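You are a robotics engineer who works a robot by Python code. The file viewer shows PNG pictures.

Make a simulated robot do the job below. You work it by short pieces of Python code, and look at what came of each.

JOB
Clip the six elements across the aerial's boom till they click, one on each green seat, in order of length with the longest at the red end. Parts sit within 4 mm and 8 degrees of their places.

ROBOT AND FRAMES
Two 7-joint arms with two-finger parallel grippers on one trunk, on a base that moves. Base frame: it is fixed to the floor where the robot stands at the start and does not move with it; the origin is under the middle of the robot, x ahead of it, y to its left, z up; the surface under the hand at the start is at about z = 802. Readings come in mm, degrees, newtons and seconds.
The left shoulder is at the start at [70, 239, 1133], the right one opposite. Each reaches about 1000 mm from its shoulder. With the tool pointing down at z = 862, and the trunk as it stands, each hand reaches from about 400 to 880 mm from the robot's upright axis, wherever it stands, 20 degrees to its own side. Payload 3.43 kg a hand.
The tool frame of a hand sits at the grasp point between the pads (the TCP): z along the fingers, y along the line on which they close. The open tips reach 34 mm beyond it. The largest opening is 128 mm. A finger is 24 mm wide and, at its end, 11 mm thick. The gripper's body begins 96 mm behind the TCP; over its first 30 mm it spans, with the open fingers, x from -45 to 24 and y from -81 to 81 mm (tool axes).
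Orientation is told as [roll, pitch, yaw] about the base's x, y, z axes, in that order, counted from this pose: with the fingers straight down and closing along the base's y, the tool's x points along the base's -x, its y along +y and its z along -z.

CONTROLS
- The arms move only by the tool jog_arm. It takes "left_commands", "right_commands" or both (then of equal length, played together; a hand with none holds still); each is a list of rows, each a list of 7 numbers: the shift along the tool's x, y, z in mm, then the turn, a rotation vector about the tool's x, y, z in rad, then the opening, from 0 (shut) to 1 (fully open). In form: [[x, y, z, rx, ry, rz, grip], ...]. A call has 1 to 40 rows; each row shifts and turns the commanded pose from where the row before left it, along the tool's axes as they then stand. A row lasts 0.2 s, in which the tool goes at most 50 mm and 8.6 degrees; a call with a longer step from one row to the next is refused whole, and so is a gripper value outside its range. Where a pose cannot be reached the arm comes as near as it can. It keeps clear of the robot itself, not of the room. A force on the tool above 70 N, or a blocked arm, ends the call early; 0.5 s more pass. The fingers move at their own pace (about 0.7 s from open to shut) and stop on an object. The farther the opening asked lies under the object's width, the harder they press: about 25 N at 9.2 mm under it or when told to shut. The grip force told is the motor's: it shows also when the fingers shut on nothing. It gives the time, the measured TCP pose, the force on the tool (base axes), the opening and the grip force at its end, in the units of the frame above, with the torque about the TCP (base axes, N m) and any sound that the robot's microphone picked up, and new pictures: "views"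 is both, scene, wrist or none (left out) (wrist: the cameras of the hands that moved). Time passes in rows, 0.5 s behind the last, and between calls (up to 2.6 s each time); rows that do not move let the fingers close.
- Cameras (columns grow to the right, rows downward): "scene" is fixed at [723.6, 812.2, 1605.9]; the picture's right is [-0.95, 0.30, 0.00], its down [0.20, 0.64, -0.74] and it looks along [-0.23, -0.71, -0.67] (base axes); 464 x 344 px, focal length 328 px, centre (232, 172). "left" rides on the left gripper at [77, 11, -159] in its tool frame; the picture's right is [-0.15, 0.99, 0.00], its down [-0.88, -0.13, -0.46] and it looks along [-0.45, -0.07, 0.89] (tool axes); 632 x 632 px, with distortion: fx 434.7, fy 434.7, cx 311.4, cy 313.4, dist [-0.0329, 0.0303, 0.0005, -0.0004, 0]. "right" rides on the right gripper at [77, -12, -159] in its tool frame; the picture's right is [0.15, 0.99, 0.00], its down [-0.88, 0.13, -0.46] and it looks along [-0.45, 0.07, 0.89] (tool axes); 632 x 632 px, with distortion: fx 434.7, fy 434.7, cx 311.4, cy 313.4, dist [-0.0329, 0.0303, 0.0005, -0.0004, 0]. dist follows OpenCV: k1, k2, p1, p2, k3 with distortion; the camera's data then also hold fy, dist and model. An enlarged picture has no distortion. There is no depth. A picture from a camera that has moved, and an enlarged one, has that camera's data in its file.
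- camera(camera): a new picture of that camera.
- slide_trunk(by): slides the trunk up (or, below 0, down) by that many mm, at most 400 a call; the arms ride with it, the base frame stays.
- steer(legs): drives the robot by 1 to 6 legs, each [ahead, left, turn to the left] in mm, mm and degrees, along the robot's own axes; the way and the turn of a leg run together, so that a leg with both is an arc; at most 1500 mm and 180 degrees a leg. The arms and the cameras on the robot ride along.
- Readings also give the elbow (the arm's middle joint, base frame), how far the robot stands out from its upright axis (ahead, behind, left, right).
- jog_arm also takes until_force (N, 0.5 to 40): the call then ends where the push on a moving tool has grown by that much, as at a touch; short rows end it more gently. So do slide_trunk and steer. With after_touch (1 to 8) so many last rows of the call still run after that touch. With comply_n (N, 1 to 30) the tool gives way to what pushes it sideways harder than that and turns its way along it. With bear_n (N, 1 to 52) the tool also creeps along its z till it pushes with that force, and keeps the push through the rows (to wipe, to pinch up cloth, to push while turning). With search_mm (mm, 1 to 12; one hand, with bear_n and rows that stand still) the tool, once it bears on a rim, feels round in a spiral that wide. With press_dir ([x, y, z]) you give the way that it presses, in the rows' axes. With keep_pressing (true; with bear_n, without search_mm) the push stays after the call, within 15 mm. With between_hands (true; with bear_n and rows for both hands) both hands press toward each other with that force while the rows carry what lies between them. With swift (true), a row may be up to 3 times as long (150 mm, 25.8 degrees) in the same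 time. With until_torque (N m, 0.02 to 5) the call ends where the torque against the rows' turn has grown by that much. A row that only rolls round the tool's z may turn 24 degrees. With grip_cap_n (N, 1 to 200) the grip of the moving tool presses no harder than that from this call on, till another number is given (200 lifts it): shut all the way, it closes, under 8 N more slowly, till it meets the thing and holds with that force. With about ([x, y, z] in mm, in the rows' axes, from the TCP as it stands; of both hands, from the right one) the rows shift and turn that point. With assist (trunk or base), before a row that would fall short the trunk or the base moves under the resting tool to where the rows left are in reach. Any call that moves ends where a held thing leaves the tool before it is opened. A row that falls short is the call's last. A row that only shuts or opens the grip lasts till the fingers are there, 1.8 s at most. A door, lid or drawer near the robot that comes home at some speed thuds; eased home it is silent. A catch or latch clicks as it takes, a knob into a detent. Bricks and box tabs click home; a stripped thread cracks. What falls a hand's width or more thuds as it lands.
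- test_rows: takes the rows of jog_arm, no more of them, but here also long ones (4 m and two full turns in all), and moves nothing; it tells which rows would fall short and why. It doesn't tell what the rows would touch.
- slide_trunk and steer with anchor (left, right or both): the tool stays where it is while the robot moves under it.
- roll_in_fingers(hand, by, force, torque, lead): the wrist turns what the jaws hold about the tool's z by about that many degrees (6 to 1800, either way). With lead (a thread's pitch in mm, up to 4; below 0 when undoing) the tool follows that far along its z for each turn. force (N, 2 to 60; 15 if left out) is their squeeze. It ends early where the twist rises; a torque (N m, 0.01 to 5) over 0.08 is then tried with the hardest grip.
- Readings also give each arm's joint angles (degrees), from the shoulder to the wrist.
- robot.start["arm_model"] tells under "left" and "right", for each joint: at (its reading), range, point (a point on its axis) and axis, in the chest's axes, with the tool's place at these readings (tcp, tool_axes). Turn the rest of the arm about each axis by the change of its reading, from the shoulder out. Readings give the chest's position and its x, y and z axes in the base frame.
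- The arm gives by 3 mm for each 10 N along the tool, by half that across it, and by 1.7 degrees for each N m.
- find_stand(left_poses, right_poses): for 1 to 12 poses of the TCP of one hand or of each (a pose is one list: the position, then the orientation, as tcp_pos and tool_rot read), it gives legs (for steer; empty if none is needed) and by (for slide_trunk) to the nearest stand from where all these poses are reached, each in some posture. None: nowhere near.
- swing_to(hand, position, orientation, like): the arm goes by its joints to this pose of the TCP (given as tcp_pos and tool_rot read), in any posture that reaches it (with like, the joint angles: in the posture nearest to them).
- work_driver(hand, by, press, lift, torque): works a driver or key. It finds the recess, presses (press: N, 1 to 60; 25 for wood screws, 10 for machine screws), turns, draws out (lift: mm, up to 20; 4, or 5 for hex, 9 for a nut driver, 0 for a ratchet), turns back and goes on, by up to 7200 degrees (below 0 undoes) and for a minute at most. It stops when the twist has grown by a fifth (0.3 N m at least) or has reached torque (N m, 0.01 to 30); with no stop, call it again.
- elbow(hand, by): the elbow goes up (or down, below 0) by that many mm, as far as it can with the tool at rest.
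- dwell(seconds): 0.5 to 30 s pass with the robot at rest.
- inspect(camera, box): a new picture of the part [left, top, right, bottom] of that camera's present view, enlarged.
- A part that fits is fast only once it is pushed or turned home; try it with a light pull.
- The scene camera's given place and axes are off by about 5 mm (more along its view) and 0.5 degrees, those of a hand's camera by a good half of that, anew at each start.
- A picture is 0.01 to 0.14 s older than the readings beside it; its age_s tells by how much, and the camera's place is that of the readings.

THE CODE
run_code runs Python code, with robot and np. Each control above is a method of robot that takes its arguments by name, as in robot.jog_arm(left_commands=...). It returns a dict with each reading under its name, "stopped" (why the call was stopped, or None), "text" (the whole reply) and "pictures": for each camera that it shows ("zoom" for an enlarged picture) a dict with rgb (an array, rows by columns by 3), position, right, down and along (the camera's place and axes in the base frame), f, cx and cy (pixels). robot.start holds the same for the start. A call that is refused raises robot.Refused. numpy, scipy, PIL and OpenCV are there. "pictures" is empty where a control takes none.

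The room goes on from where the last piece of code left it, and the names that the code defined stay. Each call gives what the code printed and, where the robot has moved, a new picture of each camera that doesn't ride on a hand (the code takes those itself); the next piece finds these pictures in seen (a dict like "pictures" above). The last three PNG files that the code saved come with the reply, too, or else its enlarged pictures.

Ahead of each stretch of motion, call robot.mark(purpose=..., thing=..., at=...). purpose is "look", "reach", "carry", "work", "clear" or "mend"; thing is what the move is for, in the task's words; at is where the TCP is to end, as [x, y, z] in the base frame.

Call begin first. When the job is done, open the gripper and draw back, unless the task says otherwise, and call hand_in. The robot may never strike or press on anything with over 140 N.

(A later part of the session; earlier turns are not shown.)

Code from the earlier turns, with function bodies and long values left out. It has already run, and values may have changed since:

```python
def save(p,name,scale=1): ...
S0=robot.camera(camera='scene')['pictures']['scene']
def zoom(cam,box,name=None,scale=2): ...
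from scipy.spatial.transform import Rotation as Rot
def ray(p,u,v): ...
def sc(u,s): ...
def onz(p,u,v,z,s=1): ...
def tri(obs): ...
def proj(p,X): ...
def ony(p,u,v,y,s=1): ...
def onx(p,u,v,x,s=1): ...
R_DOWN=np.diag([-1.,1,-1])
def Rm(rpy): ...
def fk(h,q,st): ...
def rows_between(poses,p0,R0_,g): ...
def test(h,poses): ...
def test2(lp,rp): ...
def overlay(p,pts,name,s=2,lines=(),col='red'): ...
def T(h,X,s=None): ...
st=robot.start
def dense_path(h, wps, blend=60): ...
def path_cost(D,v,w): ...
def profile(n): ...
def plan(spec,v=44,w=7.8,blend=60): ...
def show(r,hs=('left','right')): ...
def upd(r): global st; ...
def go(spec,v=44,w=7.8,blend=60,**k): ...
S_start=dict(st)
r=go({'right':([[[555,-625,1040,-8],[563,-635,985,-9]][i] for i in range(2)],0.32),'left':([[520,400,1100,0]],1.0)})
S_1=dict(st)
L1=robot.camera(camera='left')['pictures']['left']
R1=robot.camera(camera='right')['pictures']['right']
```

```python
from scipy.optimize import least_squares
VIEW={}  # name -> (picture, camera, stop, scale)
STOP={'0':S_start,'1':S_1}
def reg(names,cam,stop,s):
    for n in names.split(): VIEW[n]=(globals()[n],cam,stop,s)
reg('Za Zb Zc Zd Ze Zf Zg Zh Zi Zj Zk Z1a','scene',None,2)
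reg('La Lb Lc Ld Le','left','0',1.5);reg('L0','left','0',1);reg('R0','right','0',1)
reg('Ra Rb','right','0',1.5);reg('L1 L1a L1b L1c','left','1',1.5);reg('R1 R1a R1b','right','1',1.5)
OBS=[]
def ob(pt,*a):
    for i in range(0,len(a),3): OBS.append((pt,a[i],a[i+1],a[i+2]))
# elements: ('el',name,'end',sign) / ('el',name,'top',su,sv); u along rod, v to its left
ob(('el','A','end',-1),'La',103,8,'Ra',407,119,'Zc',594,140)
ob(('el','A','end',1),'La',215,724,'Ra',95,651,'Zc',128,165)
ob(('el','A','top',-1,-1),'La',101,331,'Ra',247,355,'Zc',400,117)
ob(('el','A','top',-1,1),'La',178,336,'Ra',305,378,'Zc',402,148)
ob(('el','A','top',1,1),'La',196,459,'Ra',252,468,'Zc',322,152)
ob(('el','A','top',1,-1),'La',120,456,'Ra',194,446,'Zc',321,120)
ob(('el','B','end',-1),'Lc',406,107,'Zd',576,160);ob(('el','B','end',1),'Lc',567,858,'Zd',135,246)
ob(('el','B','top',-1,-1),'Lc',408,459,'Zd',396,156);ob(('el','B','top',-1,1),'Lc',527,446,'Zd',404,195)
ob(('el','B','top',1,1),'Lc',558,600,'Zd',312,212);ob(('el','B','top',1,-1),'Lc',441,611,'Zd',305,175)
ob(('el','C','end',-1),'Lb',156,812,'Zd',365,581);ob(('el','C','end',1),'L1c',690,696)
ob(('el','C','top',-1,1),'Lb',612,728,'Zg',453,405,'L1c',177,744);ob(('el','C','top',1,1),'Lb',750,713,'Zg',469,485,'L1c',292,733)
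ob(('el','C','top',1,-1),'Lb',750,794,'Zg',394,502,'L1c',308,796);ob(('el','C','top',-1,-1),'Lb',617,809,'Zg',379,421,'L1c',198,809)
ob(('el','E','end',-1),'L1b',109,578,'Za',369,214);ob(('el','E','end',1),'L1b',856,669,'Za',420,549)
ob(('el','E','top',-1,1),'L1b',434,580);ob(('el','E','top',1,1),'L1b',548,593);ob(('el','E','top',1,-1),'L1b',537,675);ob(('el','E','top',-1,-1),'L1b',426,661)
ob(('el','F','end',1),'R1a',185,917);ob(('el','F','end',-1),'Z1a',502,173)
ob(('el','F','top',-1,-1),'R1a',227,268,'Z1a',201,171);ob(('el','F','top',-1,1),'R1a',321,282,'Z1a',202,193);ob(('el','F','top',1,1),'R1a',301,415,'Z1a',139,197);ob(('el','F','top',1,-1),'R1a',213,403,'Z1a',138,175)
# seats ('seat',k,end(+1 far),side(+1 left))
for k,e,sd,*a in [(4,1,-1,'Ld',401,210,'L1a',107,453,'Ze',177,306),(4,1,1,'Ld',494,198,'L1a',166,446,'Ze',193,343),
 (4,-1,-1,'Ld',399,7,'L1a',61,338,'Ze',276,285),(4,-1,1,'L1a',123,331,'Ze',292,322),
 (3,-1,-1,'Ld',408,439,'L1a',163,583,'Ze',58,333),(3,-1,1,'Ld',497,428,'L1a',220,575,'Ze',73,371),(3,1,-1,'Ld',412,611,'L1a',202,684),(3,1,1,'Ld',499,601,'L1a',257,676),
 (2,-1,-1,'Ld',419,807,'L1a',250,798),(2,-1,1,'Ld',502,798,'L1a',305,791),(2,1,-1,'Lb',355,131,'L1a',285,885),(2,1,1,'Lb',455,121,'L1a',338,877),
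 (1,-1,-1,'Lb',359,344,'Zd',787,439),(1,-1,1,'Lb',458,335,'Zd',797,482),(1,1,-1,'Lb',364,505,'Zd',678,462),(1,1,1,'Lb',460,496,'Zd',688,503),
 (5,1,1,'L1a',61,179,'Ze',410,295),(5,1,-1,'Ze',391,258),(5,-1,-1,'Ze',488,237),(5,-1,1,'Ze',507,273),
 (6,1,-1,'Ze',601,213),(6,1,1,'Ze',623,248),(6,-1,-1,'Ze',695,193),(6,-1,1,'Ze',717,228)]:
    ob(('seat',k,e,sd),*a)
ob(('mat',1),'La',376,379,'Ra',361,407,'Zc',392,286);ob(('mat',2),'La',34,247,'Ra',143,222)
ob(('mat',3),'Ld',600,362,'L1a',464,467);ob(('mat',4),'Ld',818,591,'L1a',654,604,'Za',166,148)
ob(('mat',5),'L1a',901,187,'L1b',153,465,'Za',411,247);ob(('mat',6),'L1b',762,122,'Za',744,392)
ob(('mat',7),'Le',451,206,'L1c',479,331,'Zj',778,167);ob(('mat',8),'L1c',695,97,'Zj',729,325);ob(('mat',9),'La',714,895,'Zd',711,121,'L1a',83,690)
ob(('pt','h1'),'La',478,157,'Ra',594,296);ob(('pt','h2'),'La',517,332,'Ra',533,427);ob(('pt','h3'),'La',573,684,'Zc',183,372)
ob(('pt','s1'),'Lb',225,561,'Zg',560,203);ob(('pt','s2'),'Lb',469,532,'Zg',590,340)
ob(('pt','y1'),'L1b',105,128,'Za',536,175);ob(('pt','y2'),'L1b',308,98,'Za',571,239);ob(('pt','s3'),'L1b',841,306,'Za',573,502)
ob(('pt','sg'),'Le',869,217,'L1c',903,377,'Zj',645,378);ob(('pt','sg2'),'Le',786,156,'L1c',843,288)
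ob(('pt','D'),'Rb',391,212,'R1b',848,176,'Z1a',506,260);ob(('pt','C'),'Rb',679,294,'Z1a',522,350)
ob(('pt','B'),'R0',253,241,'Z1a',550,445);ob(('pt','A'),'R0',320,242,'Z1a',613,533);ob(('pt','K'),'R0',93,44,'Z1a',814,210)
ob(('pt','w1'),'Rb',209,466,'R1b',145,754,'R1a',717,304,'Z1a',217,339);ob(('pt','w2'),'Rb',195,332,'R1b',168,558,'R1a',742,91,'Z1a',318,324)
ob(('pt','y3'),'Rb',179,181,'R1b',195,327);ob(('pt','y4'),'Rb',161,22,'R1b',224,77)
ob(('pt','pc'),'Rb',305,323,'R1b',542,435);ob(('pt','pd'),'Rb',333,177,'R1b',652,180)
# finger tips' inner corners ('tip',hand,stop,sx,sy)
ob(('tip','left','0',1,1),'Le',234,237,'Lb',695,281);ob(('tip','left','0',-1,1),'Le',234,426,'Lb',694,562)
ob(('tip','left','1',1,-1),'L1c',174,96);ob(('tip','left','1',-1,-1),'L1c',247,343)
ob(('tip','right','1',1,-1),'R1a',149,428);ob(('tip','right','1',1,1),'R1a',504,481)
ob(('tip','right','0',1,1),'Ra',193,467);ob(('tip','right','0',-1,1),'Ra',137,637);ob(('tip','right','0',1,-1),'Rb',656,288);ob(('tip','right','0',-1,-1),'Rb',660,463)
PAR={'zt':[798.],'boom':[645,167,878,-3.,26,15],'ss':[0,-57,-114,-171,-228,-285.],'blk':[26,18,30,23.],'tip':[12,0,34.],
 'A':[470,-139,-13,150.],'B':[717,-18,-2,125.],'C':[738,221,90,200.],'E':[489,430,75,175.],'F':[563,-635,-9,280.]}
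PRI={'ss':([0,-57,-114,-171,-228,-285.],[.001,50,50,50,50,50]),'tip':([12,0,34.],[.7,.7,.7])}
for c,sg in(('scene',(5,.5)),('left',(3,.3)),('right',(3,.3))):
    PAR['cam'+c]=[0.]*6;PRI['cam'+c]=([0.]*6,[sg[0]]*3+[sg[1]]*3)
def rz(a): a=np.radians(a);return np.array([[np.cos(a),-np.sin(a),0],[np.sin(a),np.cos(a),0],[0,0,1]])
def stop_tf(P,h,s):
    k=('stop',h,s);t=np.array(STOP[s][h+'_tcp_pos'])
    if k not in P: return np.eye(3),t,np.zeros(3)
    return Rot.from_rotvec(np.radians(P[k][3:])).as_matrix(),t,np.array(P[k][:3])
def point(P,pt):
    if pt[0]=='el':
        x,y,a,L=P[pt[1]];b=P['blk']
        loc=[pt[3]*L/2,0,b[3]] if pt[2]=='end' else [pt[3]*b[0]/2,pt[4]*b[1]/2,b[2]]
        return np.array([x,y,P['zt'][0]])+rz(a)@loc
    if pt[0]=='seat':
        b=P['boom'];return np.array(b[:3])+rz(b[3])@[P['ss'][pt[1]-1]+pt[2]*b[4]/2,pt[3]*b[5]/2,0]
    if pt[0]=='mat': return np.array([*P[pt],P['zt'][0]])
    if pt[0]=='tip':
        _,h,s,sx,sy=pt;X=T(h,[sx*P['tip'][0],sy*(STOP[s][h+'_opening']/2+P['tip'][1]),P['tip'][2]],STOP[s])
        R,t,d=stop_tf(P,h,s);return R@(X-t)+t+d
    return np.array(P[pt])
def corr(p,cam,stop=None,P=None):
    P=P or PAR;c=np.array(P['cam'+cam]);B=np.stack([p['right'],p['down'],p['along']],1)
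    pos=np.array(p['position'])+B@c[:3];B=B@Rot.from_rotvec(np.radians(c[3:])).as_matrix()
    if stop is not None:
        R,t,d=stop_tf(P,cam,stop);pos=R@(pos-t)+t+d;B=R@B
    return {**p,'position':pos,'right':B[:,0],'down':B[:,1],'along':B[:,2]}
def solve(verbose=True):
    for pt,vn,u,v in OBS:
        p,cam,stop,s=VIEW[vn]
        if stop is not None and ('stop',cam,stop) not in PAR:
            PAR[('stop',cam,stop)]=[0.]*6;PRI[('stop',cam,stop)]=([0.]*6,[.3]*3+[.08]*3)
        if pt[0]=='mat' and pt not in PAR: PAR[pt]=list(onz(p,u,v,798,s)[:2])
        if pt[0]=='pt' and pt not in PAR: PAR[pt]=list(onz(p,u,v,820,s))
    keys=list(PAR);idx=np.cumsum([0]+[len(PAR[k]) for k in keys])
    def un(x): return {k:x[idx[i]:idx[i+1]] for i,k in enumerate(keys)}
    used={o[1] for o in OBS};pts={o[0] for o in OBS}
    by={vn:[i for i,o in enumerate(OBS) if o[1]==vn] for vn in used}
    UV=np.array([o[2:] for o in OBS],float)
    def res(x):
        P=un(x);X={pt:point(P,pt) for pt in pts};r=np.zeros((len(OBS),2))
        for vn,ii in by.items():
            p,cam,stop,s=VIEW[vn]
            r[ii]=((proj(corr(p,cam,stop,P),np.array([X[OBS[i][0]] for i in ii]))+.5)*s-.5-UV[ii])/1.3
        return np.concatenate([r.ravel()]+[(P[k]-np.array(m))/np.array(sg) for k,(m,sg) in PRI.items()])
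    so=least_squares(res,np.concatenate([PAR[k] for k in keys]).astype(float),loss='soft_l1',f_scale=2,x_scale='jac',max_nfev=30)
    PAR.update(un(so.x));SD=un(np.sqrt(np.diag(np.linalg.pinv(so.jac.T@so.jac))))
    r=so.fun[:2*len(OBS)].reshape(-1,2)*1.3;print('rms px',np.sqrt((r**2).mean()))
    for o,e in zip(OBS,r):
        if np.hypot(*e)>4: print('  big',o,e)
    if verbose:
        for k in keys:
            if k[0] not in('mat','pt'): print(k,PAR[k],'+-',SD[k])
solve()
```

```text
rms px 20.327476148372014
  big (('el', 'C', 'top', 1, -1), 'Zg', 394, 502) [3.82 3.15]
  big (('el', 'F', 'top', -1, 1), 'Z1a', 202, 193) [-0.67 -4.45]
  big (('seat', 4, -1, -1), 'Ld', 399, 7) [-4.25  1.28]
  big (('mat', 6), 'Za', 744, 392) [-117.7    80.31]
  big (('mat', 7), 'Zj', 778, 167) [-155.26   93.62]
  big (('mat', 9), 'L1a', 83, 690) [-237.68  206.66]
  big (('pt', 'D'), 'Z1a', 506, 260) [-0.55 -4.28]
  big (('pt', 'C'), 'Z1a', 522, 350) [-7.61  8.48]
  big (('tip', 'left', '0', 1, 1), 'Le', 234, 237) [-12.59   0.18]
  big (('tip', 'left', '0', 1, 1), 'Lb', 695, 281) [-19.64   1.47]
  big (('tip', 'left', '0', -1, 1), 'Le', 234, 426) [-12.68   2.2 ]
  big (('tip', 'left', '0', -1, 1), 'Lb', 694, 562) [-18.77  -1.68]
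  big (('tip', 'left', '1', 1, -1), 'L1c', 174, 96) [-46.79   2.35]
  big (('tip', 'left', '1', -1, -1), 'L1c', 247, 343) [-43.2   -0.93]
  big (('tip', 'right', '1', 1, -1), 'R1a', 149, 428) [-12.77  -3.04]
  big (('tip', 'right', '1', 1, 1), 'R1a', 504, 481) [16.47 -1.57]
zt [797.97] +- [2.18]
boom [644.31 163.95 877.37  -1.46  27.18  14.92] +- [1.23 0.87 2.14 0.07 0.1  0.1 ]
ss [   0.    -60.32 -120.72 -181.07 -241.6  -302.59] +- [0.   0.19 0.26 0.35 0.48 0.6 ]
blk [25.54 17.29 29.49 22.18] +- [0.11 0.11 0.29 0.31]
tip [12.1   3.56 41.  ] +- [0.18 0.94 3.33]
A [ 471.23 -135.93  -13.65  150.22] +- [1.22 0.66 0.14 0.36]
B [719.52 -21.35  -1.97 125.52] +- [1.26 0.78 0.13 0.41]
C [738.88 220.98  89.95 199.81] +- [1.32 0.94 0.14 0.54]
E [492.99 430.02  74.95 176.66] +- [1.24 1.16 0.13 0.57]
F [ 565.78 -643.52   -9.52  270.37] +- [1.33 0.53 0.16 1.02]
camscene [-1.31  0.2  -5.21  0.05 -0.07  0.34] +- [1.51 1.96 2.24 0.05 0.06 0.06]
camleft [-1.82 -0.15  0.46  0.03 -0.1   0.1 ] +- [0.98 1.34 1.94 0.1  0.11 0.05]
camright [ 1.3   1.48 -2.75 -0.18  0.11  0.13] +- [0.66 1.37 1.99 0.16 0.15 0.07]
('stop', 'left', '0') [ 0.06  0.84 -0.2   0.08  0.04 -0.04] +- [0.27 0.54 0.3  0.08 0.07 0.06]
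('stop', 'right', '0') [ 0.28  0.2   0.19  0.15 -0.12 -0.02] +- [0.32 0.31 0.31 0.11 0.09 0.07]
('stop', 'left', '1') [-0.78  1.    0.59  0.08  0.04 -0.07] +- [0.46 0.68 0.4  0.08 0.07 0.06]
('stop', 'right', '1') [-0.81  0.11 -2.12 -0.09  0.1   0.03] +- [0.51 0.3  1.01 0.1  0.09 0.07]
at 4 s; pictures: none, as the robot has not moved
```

```python
bad={(('mat',6),'Za'),(('mat',7),'Zj'),(('mat',9),'L1a'),(('pt','C'),'Z1a'),(('pt','C'),'Rb')}
TIPOBS=[o for o in OBS if o[0][0]=='tip']
OBS[:]=[o for o in OBS if (o[0],o[1]) not in bad and o[0][0]!='tip']
solve()
def intool(p,u,v,s,h,S,ax,val):
    o,d=ray(p,sc(u,s),sc(v,s));R=Rm(S[h+'_tool_rot']);o=R.T@(o-np.array(S[h+'_tcp_pos']));d=R.T@d
    return o+d*(val-o[ax])/d[ax]
for pt,vn,u,v in TIPOBS:
    p,cam,stop,s=VIEW[vn]
    print(pt,intool(p,u,v,s,cam,STOP[stop],2,34),intool(corr(p,cam),u,v,s,cam,STOP[stop],2,34))
```

```text
rms px 0.9677715405825507
zt [798.82] +- [2.17]
boom [645.76 160.37 877.65  -1.48  27.09  14.92] +- [2.12 2.13 2.12 0.09 0.1  0.1 ]
ss [   0.    -60.15 -120.42 -180.56 -240.68 -301.14] +- [0.   0.19 0.24 0.31 0.42 0.55]
blk [25.49 17.3  29.98 22.71] +- [0.11 0.11 0.28 0.3 ]
tip [12. -0. 34.] +- [0.7 0.7 0.7]
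A [ 473.86 -138.95  -13.62  149.58] +- [2.04 2.02 0.15 0.37]
B [721.36 -24.55  -1.98 125.36] +- [2.13 2.11 0.14 0.38]
C [740.04 217.29  90.03 199.34] +- [2.2  2.17 0.15 0.5 ]
E [494.81 425.97  74.95 175.56] +- [2.16 2.21 0.14 0.54]
F [ 569.64 -645.58   -9.39  270.74] +- [2.16 2.06 0.16 0.92]
camscene [ 1.06  0.98  0.93  0.2  -0.36  0.44] +- [2.53 2.3  2.63 0.04 0.08 0.06]
camleft [-2.61 -0.32  1.38 -0.18 -0.26  0.07] +- [2.18 2.08 2.03 0.1  0.1  0.1 ]
camright [-0.27  2.27 -0.88 -0.47  0.07  0.04] +- [2.04 2.38 2.04 0.19 0.14 0.1 ]
('stop', 'left', '0') [ 0.21  0.01 -0.04  0.02 -0.05  0.06] +- [0.3  0.29 0.27 0.07 0.07 0.07]
('stop', 'right', '0') [ 0.16  0.08  0.16  0.03 -0.08  0.02] +- [0.3  0.3  0.31 0.08 0.08 0.07]
('stop', 'left', '1') [-0.21 -0.04  0.03 -0.03  0.04 -0.07] +- [0.3  0.29 0.27 0.07 0.07 0.07]
('stop', 'right', '1') [-0.16 -0.06 -0.14 -0.02  0.06 -0.02] +- [0.3  0.3  0.3  0.08 0.08 0.07]
('tip', 'left', '0', 1, 1) [13.86 69.17 34.  ] [13.7  65.16 34.  ]
('tip', 'left', '0', 1, 1) [13.94 69.27 34.  ] [13.78 65.26 34.  ]
('tip', 'left', '0', -1, 1) [-9.31 69.31 34.  ] [-9.32 65.25 34.  ]
('tip', 'left', '0', -1, 1) [-9.74 69.34 34.  ] [-9.76 65.28 34.  ]
('tip', 'left', '1', 1, -1) [ 13.41 -58.95  34.  ] [ 13.48 -62.17  34.  ]
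('tip', 'left', '1', -1, -1) [-10.27 -59.1   34.  ] [-10.11 -62.41  34.  ]
('tip', 'right', '1', 1, -1) [ 15.65 -23.79  34.  ] [ 11.74 -23.46  34.  ]
('tip', 'right', '1', 1, 1) [15.42 18.57 34.  ] [11.46 19.41 34.  ]
('tip', 'right', '0', 1, 1) [15.92 61.78 34.  ] [11.93 63.2  34.  ]
('tip', 'right', '0', -1, 1) [-6.49 61.33 34.  ] [-10.85  62.81  34.  ]
('tip', 'right', '0', 1, -1) [ 15.91 -66.72  34.  ] [ 12.03 -66.88  34.  ]
('tip', 'right', '0', -1, -1) [ -6.77 -66.2   34.  ] [-10.98 -66.41  34.  ]
at 4 s; pictures: none, as the robot has not moved
```

```python
OBS+=TIPOBS
solve()
```

```text
code13:103: RuntimeWarning: invalid value encountered in sqrt
  PAR.update(un(so.x));SD=un(np.sqrt(np.diag(np.linalg.pinv(so.jac.T@so.jac))))
rms px 1.1011366143757464
  big (('tip', 'right', '1', 1, 1), 'R1a', 504, 481) [ 1.02 -4.23]
  big (('tip', 'right', '0', -1, 1), 'Ra', 137, 637) [-1.07  4.53]
zt [801.3] +- [1.03]
boom [646.54 159.52 880.05  -1.52  27.09  14.92] +- [0.53 0.34 1.   0.06 0.09 0.1 ]
ss [   0.    -60.17 -120.46 -180.62 -240.74 -301.23] +- [0.   0.17 0.2  0.24 0.33 0.42]
blk [25.45 17.27 29.95 22.64] +- [0.11 0.11 0.28 0.3 ]
tip [11.77  0.86 34.22] +- [0.07 0.19 0.68]
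A [ 474.37 -139.12  -13.59  149.19] +- [0.47 0.4  0.14 0.31]
B [721.82 -25.23  -2.02 125.3 ] +- [0.57 0.42 0.13 0.35]
C [740.92 216.5   89.93 199.32] +- [0.68 0.43 0.13 0.45]
E [495.77 425.34  74.91 175.73] +- [0.52 0.5  0.13 0.51]
F [ 569.69 -643.86   -9.41  269.9 ] +- [0.6  0.48 0.15 0.83]
camscene [-1.02 -2.59 -0.34  0.11 -0.29  0.46] +- [1.04 1.07 1.19 0.04 0.05 0.05]
camleft [-4.35  1.86 -0.8  -0.16 -0.15  0.2 ] +- [0.38 0.48 0.82 0.1  0.09 0.05]
camright [ 2.3   2.08 -1.   -0.64 -0.12 -0.02] +- [0.46 0.65 0.9  0.15 0.11 0.06]
('stop', 'left', '0') [ 0.2   0.1  -0.61  0.01 -0.05  0.09] +- [0.27 0.27 0.35 0.06 0.07 0.06]
('stop', 'right', '0') [ 0.22 -0.17  0.33 -0.   -0.09  0.01] +- [0.3  0.3  0.34 0.07 0.08 0.06]
('stop', 'left', '1') [-0.15  0.02  0.07 -0.02  0.01 -0.03] +- [0.28 0.28 0.28 0.07 0.07 0.05]
('stop', 'right', '1') [-0.28  0.05  0.06  0.02  0.08 -0.01] +- [0.31 0.29 0.29 0.08 0.09 0.07]
at 4 s; pictures: none, as the robot has not moved
```

```python
robot.mark(purpose='reach',thing='longest element',at=[569.7,-643.9,857])
r=go({'right':([[569.7,-643.9,900,-9.4],[569.7,-643.9,857,-9.4]],0.32)},v=35,blend=20)
S_2=dict(st);STOP['2']=S_2
R2a=zoom('right',[230,190,400,360],'R2a.png',1.5)
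Z2a=zoom('scene',[150,76,196,110],'Z2a.png')
```

```text
stopped: None clock 5.4 {}
right [569.8, -643.6, 858.6] [0.0, 0.2, -9.2] F [0.0, 0.4, 0.3] T [0.03, -0.03, 0.02] open 41.1 0.1 q [80.9, 72.5, -83.2, 77.3, -92.3, 87.5, -166.1]
at 5 s; pictures: scene, R2a.png, Z2a.png
```

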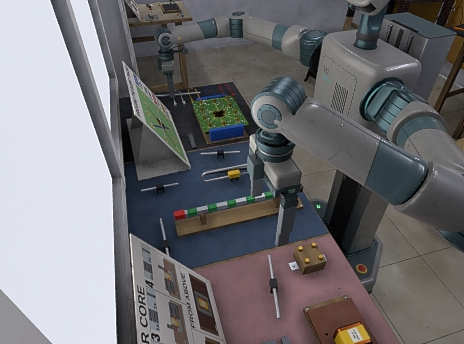

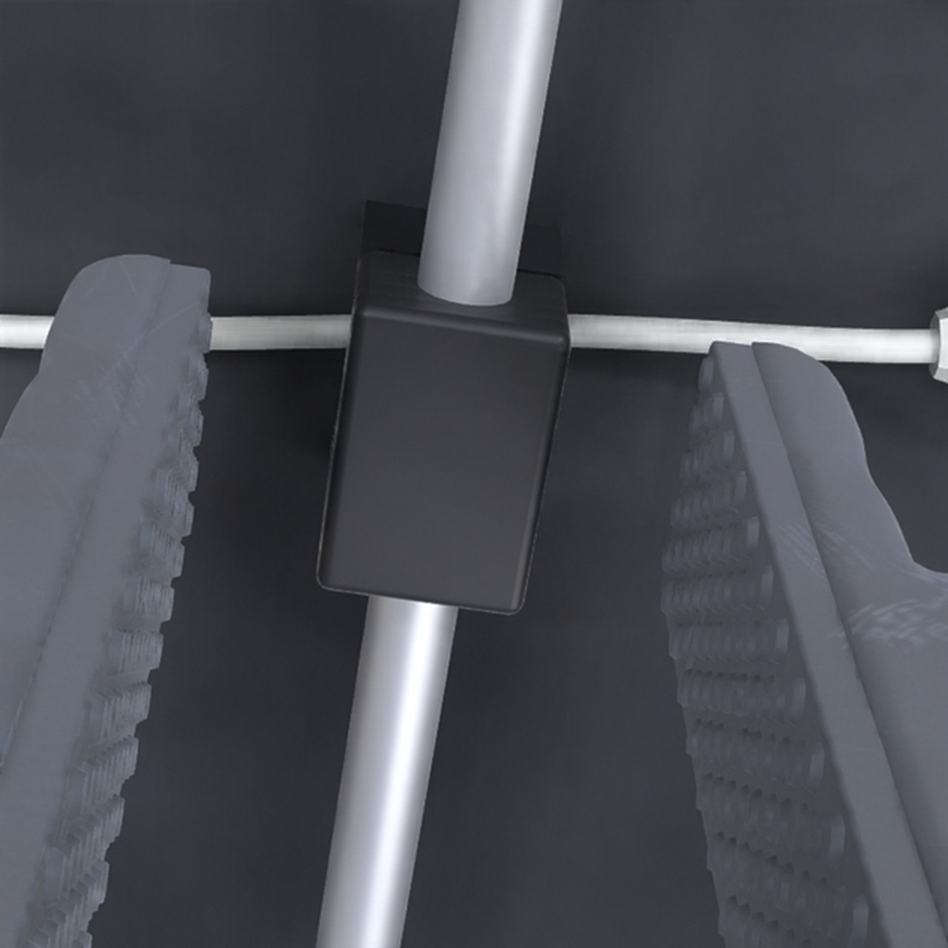

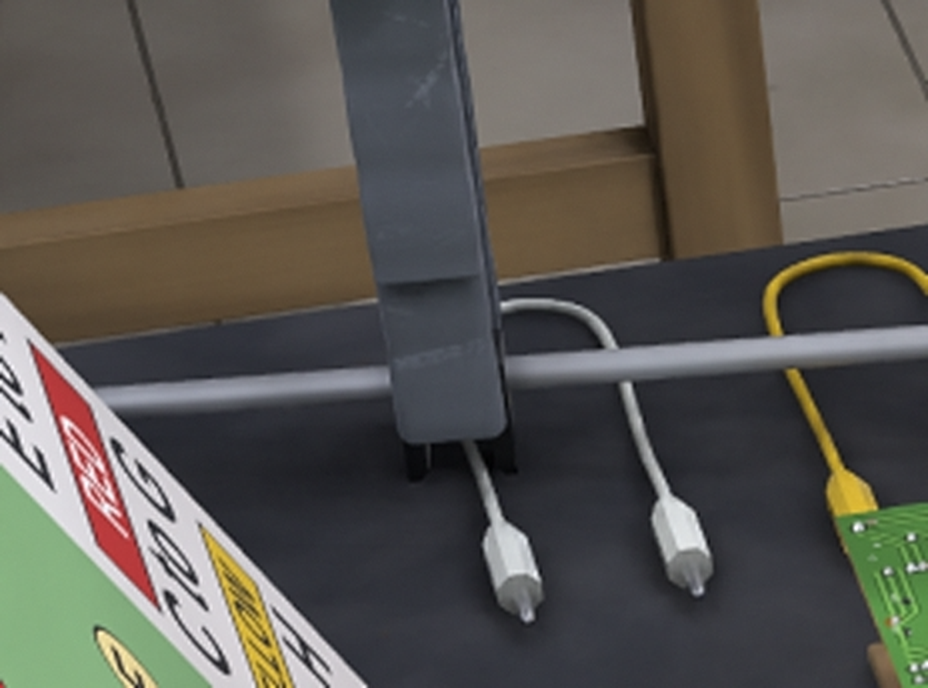

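```python
reg('R2a','right','2',1.5)
ob(('el','F','top',-1,-1),'R2a',353,305);ob(('el','F','top',-1,1),'R2a',571,336);ob(('el','F','top',1,1),'R2a',521,616);ob(('el','F','top',1,-1),'R2a',316,588)
ob(('tip','right','2',1,-1),'R2a',210,268);ob(('tip','right','2',1,1),'R2a',712,341)
import warnings;warnings.filterwarnings('ignore')
solve()
def totool(h,X,S=None):
    S=S or st
    return (np.array(X)-np.array(S[h+'_tcp_pos']))@Rm(S[h+'_tool_rot'])
print(totool('right',[*PAR['F'][:2],PAR['zt'][0]+PAR['blk'][2]]))
```

```text
rms px 1.7641644158042378
  big (('tip', 'right', '1', 1, -1), 'R1a', 149, 428) [ 3.43 -6.62]
  big (('tip', 'right', '1', 1, 1), 'R1a', 504, 481) [ 3.31 -9.13]
  big (('tip', 'right', '0', 1, 1), 'Ra', 193, 467) [-0.57 -6.38]
  big (('tip', 'right', '0', 1, -1), 'Rb', 656, 288) [ 4.18 -3.6 ]
  big (('tip', 'right', '2', 1, -1), 'R2a', 210, 268) [-4.4  17.45]
  big (('tip', 'right', '2', 1, 1), 'R2a', 712, 341) [-5.06 14.96]
zt [801.77] +- [1.05]
boom [646.25 159.37 880.53  -1.58  27.08  14.91] +- [0.53 0.34 1.03 0.06 0.09 0.1 ]
ss [   0.    -60.14 -120.39 -180.51 -240.6  -301.07] +- [0.   0.17 0.2  0.23 0.32 0.41]
blk [25.5  17.51 29.94 22.58] +- [0.09 0.09 0.28 0.3 ]
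tip [11.88  0.89 34.29] +- [0.07 0.22 0.69]
A [ 473.85 -139.03  -13.68  149.15] +- [0.44 0.36 0.14 0.31]
B [721.3  -25.38  -2.08 125.22] +- [0.55 0.4  0.13 0.34]
C [740.64 216.2   89.87 199.22] +- [0.67 0.42 0.12 0.44]
E [495.78 425.14  74.86 175.6 ] +- [0.53 0.48 0.12 0.5 ]
F [ 568.45 -643.48   -9.4   268.85] +- [0.48 0.27 0.14 0.82]
camscene [-1.76 -2.97 -0.08  0.11 -0.24  0.49] +- [1.03 1.08 1.19 0.04 0.05 0.05]
camleft [-4.2   1.75 -0.91 -0.17 -0.19  0.21] +- [0.37 0.48 0.9  0.1  0.09 0.04]
camright [ 1.47  3.54 -0.91 -0.36  0.03  0.09] +- [0.4  0.61 0.96 0.14 0.1  0.06]
('stop', 'left', '0') [ 0.07  0.11 -0.43  0.02 -0.03  0.06] +- [0.25 0.27 0.31 0.06 0.06 0.06]
('stop', 'right', '0') [ 0.21 -0.19  0.49 -0.04 -0.13 -0.01] +- [0.3  0.3  0.39 0.07 0.1  0.07]
('stop', 'left', '1') [-0.1  -0.02  0.09 -0.03  0.   -0.04] +- [0.28 0.28 0.28 0.07 0.06 0.05]
('stop', 'right', '1') [-1.01  0.22  0.01  0.05  0.13 -0.  ] +- [0.42 0.26 0.29 0.08 0.1  0.07]
('stop', 'right', '2') [ 0.43 -0.11 -0.14 -0.01 -0.   -0.01] +- [0.36 0.26 0.3  0.08 0.08 0.08]
[ 1.26 -0.09 26.89]
at 5 s; pictures: none, as the robot has not moved
```

```python
for n in 'R0 Ra R1 R1a R1b R2a L0 La L1 L1a L1c'.split():
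    p,cam,stop,s=VIEW[n];S=STOP[stop];R=Rm(S[cam+'_tool_rot'])
    print(n,totool(cam,p['position'],S),(np.array(p['along'])@R*100),(np.array(p['right'])@R*100))
q=robot.camera(camera='right');print(q.keys(),q['text'],q['pictures']['right']['position'],R2a['position'])
```

```text
R0 [  78.3   -12.94 -158.74] [-45.11   6.86  88.98] [14.52 98.94 -0.26]
Ra [  78.3   -12.94 -158.74] [-45.11   6.86  88.98] [14.52 98.94 -0.26]
R1 [  77.85  -12.67 -159.36] [-45.06   6.7   89.02] [14.76 98.9   0.03]
R1a [  77.85  -12.67 -159.36] [-45.06   6.7   89.02] [14.76 98.9   0.03]
R1b [  77.85  -12.67 -159.36] [-45.06   6.7   89.02] [14.76 98.9   0.03]
R2a [  80.43  -12.23 -158.82] [-45.18   6.73  88.95] [14.69 98.91 -0.02]
L0 [  78.48   11.48 -159.94] [-45.26  -6.82  88.92] [-14.65  98.92   0.13]
La [  78.48   11.48 -159.94] [-45.26  -6.82  88.92] [-14.65  98.92   0.13]
L1 [  77.68   12.58 -157.64] [-45.23  -6.62  88.94] [-14.46  98.95  -0.  ]
L1a [  77.68   12.58 -157.64] [-45.23  -6.62  88.94] [-14.46  98.95  -0.  ]
L1c [  77.68   12.58 -157.64] [-45.23  -6.62  88.94] [-14.46  98.95  -0.  ]
dict_keys(['stopped', 'text', 'taken', 'pictures']) taken [ 489.  -642.9 1017.7] [ 489.  -642.9 1017.7]
at 5 s; pictures: none, as the robot has not moved
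```

```python
def mount(h):
    s=1 if h=='left' else -1
    al=np.array([-.4515,-s*.0672,.8897]);al/=np.linalg.norm(al);ri=np.array([-s*.147,.989,0]);ri-=al*(ri@al);ri/=np.linalg.norm(ri)
    return np.array([77.3,s*11.5,-159.]),np.stack([ri,np.cross(al,ri),al],1)
def camstop(p,h,S):
    m,Bm=mount(h);B=np.stack([p['right'],p['down'],p['along']],1);R=B@Bm.T;t=np.array(p['position'])-R@m
    S=dict(S);S.setdefault(h+'_read',S[h+'_tcp_pos']);S[h+'_tcp_pos']=list(t);S[h+'_tool_rot']=list(Rot.from_matrix(R@R_DOWN).as_euler('xyz',degrees=True));return S
def reg(names,cam,stop,s):
    for n in names.split():
        VIEW[n]=(globals()[n],cam,stop,s)
        if stop is not None:
            STOP[stop]=camstop(globals()[n],cam,STOP.get(stop,st))
            k=('stop',cam,stop);PAR.setdefault(k,[0.]*6);PRI[k]=([0.]*6,[.8]*3+[.08]*3)
for n,(p,cam,stop,s) in list(VIEW.items()): reg(n,cam,stop,s)
solve()
for k in PAR:
    if k[0]=='stop': print(k,'read-cam',np.array(STOP[k[2]][k[1]+'_read'])-STOP[k[2]][k[1]+'_tcp_pos'],'fit-cam',PAR[k][:3])
def truepose(h,s):
    R,t,d=stop_tf(PAR,h,s);return t+d,R@Rm(STOP[s][h+'_tool_rot'])
t,R=truepose('right','2');print(t,(np.array([*PAR['F'][:2],PAR['zt'][0]+PAR['blk'][2]])-t)@R)
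```

```text
rms px 1.036498006515575
zt [800.23] +- [1.07]
boom [646.03 159.82 878.9   -1.61  27.04  14.89] +- [0.66 0.58 1.03 0.07 0.1  0.1 ]
ss [   0.    -60.03 -120.2  -180.24 -240.25 -300.61] +- [0.   0.18 0.24 0.31 0.42 0.54]
blk [25.45 17.48 29.89 22.61] +- [0.1  0.09 0.28 0.29]
tip [11.66  0.76 33.99] +- [0.06 0.1  0.66]
A [ 473.7  -138.53  -13.74  149.31] +- [0.55 0.52 0.14 0.32]
B [720.96 -24.86  -2.09 125.05] +- [0.68 0.58 0.13 0.36]
C [740.24 216.45  89.87 198.99] +- [0.81 0.67 0.13 0.49]
E [495.9  425.25  74.83 175.27] +- [0.68 0.82 0.13 0.54]
F [ 567.85 -644.25   -9.47  269.48] +- [0.72 0.59 0.14 0.91]
camscene [-1.51  0.19  2.08  0.2  -0.24  0.52] +- [1.25 1.17 1.59 0.05 0.06 0.06]
camleft [-3.03  1.05  1.54 -0.15 -0.27  0.18] +- [0.41 0.47 0.68 0.1  0.1  0.05]
camright [ 0.75  1.78 -0.6  -0.45  0.02  0.15] +- [0.45 0.67 0.77 0.17 0.12 0.06]
('stop', 'left', '0') [-0.32  0.22  0.07  0.01 -0.01  0.04] +- [0.53 0.57 0.51 0.07 0.07 0.06]
('stop', 'right', '0') [ 0.52  0.08  1.24  0.03 -0.05 -0.  ] +- [0.63 0.62 0.73 0.08 0.08 0.06]
('stop', 'left', '1') [-0.33 -0.33  0.19 -0.03 -0.01 -0.07] +- [0.62 0.69 0.59 0.07 0.07 0.06]
('stop', 'right', '1') [-1.09  0.26 -0.05  0.01  0.05 -0.02] +- [0.63 0.55 0.65 0.08 0.08 0.07]
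('stop', 'right', '2') [ 1.32 -0.19 -1.64 -0.   -0.   -0.01] +- [0.72 0.59 0.87 0.08 0.08 0.08]
('stop', 'left', '0') read-cam [ 0.99  0.19 -1.04] fit-cam [-0.32  0.22  0.07]
('stop', 'right', '0') read-cam [1.08 1.19 0.27] fit-cam [0.52 0.08 1.24]
('stop', 'left', '1') read-cam [ 0.25 -1.26  1.3 ] fit-cam [-0.33 -0.33  0.19]
('stop', 'right', '1') read-cam [ 0.89  1.08 -0.28] fit-cam [-1.09  0.26 -0.05]
('stop', 'right', '2') read-cam [3.15 0.21 0.13] fit-cam [ 1.32 -0.19 -1.64]
[ 567.98 -644.    856.82] [ 0.   -0.27 26.7 ]
at 5 s; pictures: none, as the robot has not moved
```

```python
EST={'right':np.array([568.3,-643.8,857.5,0,0.05,-9.35]),'left':np.array([518.8,400.2,1100.8,0,0,0.])}
def meas(h,r): return np.array(list(r[h+'_tcp_pos'])+list(r[h+'_tool_rot']),float)
def fuse(h,target,r,k=0.3):
    m=meas(h,r)
    if target is None or r['stopped']:
        e=m.copy();e[3:]=EST[h][3:]+k*(m[3:]-EST[h][3:])
    else: e=np.array(target,float)+k*(m-target)
    EST[h]=e
def setst():
    for h in EST: st[h+'_tcp_pos']=list(EST[h][:3]);st[h+'_tool_rot']=list(EST[h][3:])
def full(w): return np.array(list(w[:3])+([0,0,w[3]] if len(w)==4 else list(w[3:6])),float)
def go(spec,v=44,w=7.8,blend=60,pre=None,**k):
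    setst();kw=plan(spec,v,w,blend)
    if pre:
        for h in spec: kw[h+'_commands']=pre[h]+kw[h+'_commands']
    t=robot.test_rows(**kw)['text']
    if 'every row' not in t: raise RuntimeError('NOT MOVED '+t)
    r=upd(robot.jog_arm(**kw,**k));show(r,list(spec))
    for h in spec: fuse(h,full(spec[h][0][-1]),r)
    setst();return r
robot.mark(purpose='reach',thing='longest element',at=[568,-644,856])
r=upd(robot.jog_arm(right_commands=[[0,-0.2,1.3,0,0,0,0.2],[0,0,0,0,0,0,0]]));show(r,['right'])
fuse('right',EST['right']+[0,-.2,-1.3,0,0,0],r);setst()
R3a=zoom('right',[230,190,400,360],'R3a.png',1.5)
```

```text
stopped: None clock 6.0 {}
right [569.4, -643.6, 858.3] [-0.2, -0.3, -9.2] F [-0.2, -0.4, 1.8] T [-0.05, 0.02, 0.04] open 16.8 24.8 q [80.7, 72.7, -83.1, 77.8, -92.5, 87.1, -165.9]
at 6 s; pictures: scene, R3a.png
```

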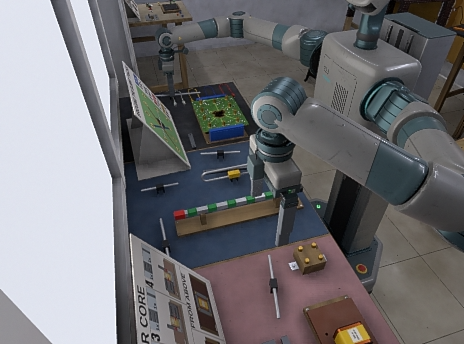

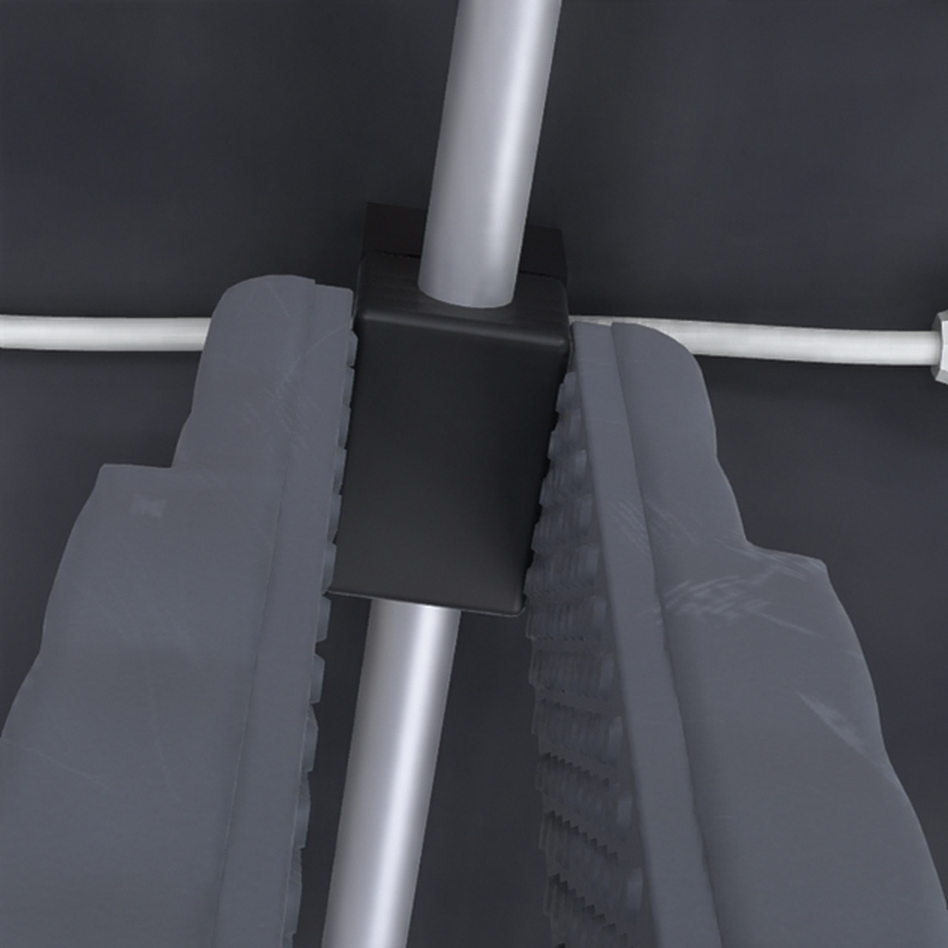

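```python
def seat(k):
    b=PAR['boom'];return np.array(b[:3])+rz(b[3])@[PAR['ss'][k-1],0,0]
s1=seat(1);by=PAR['boom'][3]
robot.mark(purpose='carry',thing='longest element',at=[s1[0],s1[1],942])
e=EST['right']
r=go({'right':([[e[0],e[1],990,e[5]],[505,-400,1005,-38],[540,-30,1000,-80],[s1[0],s1[1],990,by-90],[s1[0],s1[1],942,by-90]],0)},blend=[70,150,120,30])
R4a=zoom('right',[200,160,440,400],'R4a.png',1.5)
R4=robot.camera(camera='right')['pictures']['right'];save(R4,'R4.png',1.5)
u,v=proj(S0,s1)[0]
Z4a=zoom('scene',[u-39,v-36,u+39,v+22],'Z4a.png')
reg('R4 R4a','right','4',1.5)
```

```text
stopped: None clock 12.4 {}
right [645.7, 158.3, 942.9] [0.0, 0.0, -91.8] F [0.5, -0.1, -0.7] T [-0.02, -0.02, -0.02] open 16.8 25.3 q [94.4, -8.4, -88.7, 60.1, -86.8, 92.5, -19.7]
at 12 s; pictures: scene, R4a.png, R4.png, Z4a.png
```

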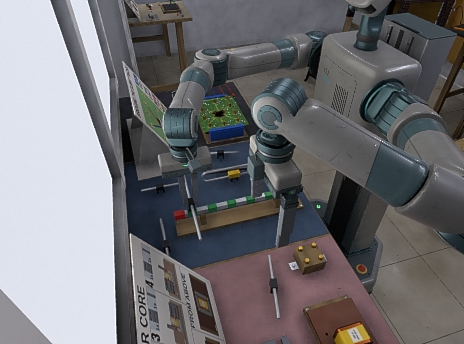

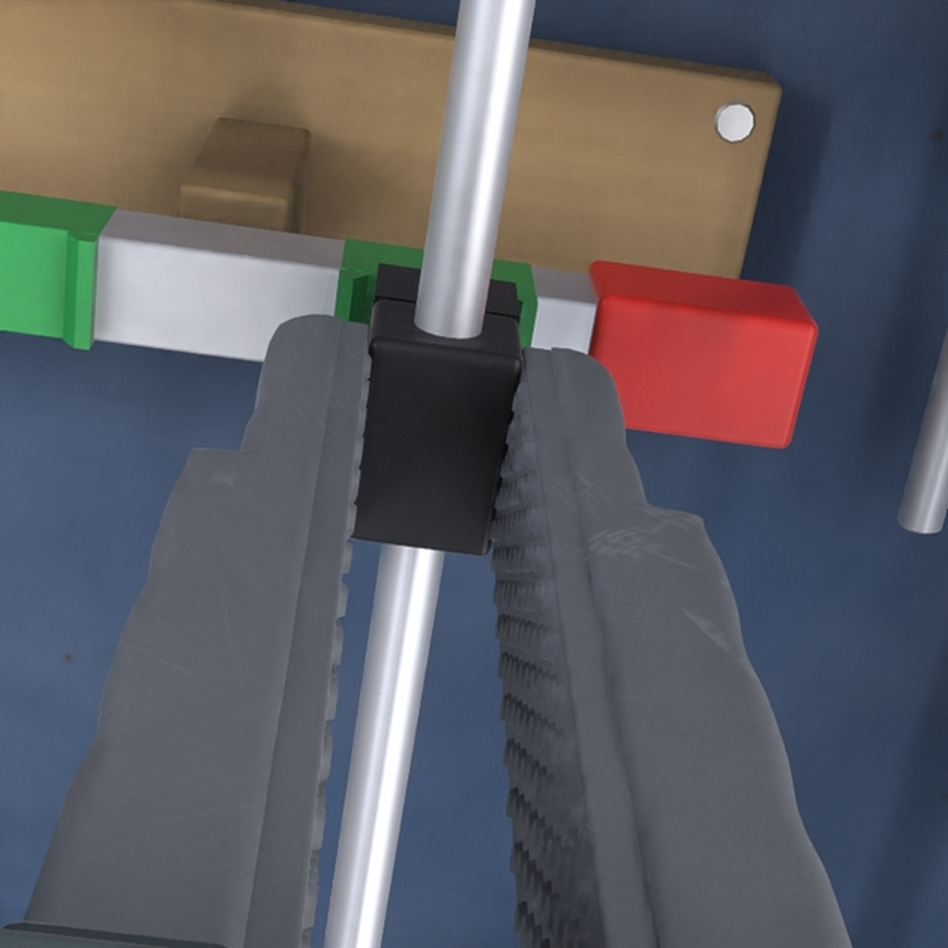

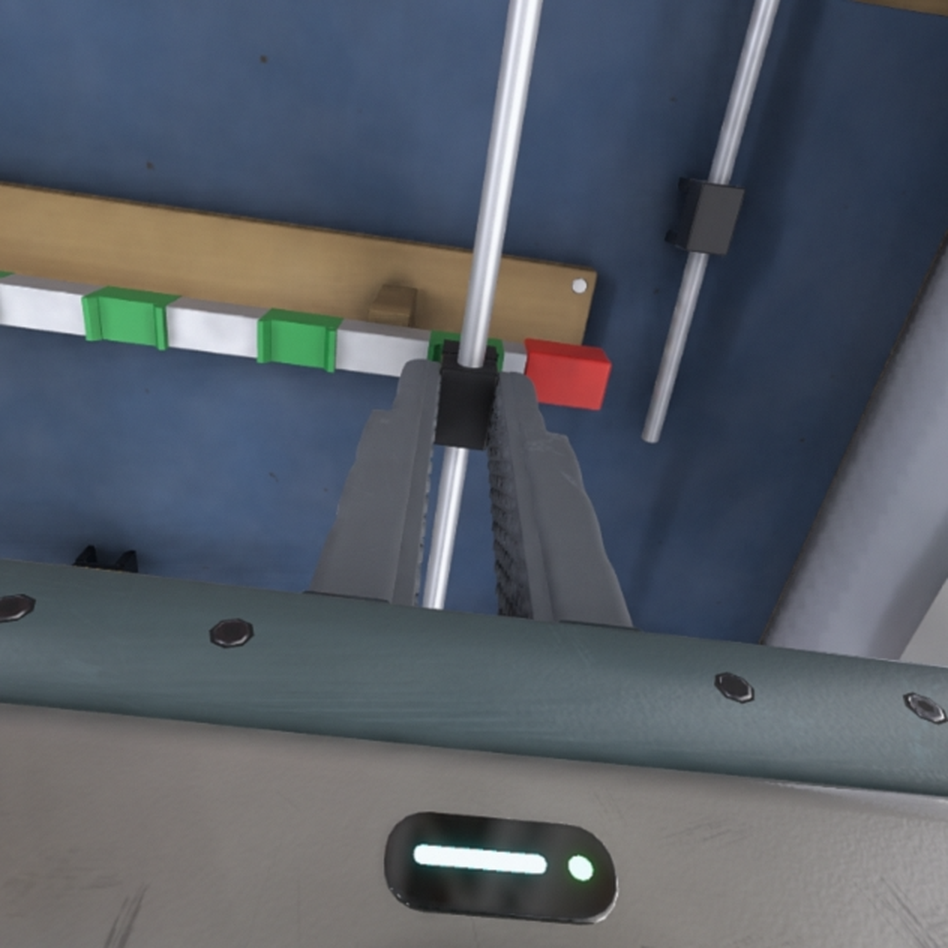

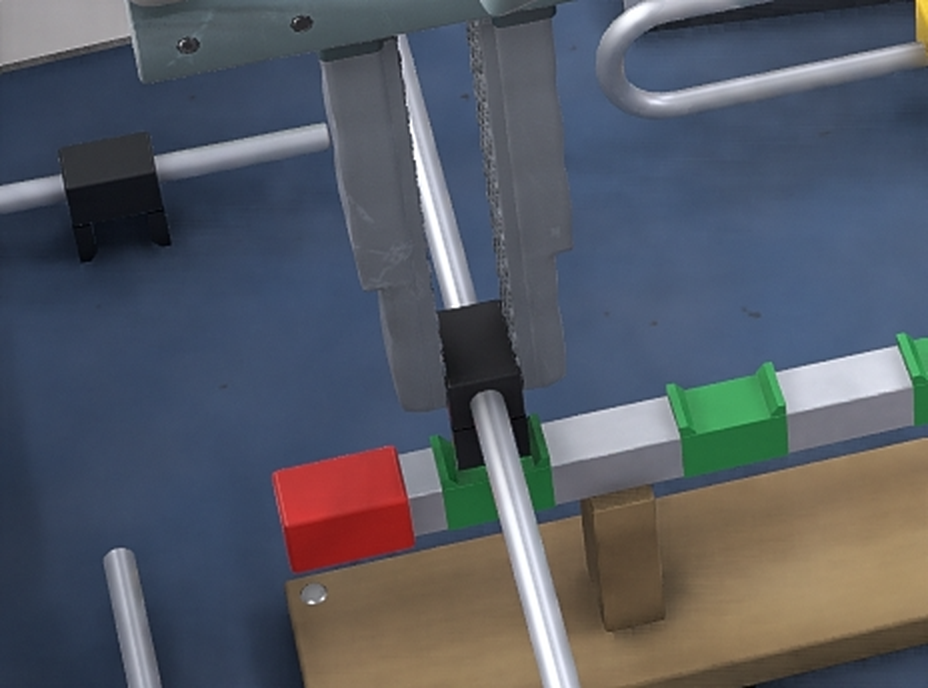

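```python
_point0=point
def point(P,pt):
    if pt[0]=='held':   # ('held',hand,stop,sx,sy) top corners of the clip in tool axes
        _,h,s,sx,sy=pt;q=P[('hold',h,s)];b=P['blk']
        X=T(h,np.array(q[:3])+rz(q[3])@[sx*b[0]/2,sy*b[1]/2,0],STOP[s]);R,t,d=stop_tf(P,h,s);return R@(X-t)+t+d
    return _point0(P,pt)
PAR[('hold','right','4')]=[0,0,26.2,0];PRI[('hold','right','4')]=([0,0,26.2,0],[.5,.3,1,.5])
ob(('held','right','4',1,-1),'R4a',368,336,'Z4a',521,373);ob(('held','right','4',1,1),'R4a',522,358,'Z4a',447,388)
ob(('held','right','4',-1,1),'R4a',487,556,'Z4a',438,311);ob(('held','right','4',-1,-1),'Z4a',507,298)
ob(('seat',2,1,1),'R4a',96,241,'Z4a',677,424);ob(('seat',2,1,-1),'R4a',90,350,'Z4a',666,385)
ob(('seat',1,-1,1),'R4a',339,275)
ob(('pt','s2'),'R4a',734,122);ob(('el','C','end',-1),'R4a',919,524)
R4b=zoom('right',[0,10,260,270],'R4b.png',1.5);reg('R4b','right','4',1.5)
R4c=zoom('right',[370,100,570,300],'R4c.png',1.5);reg('R4c','right','4',1.5)
Z4b=zoom('scene',[192,144,270,202],'Z4b.png')
reg('Z4a Z4b','scene',None,2)
```

```text
at 12 s; pictures: R4b.png, R4c.png, Z4b.png
```

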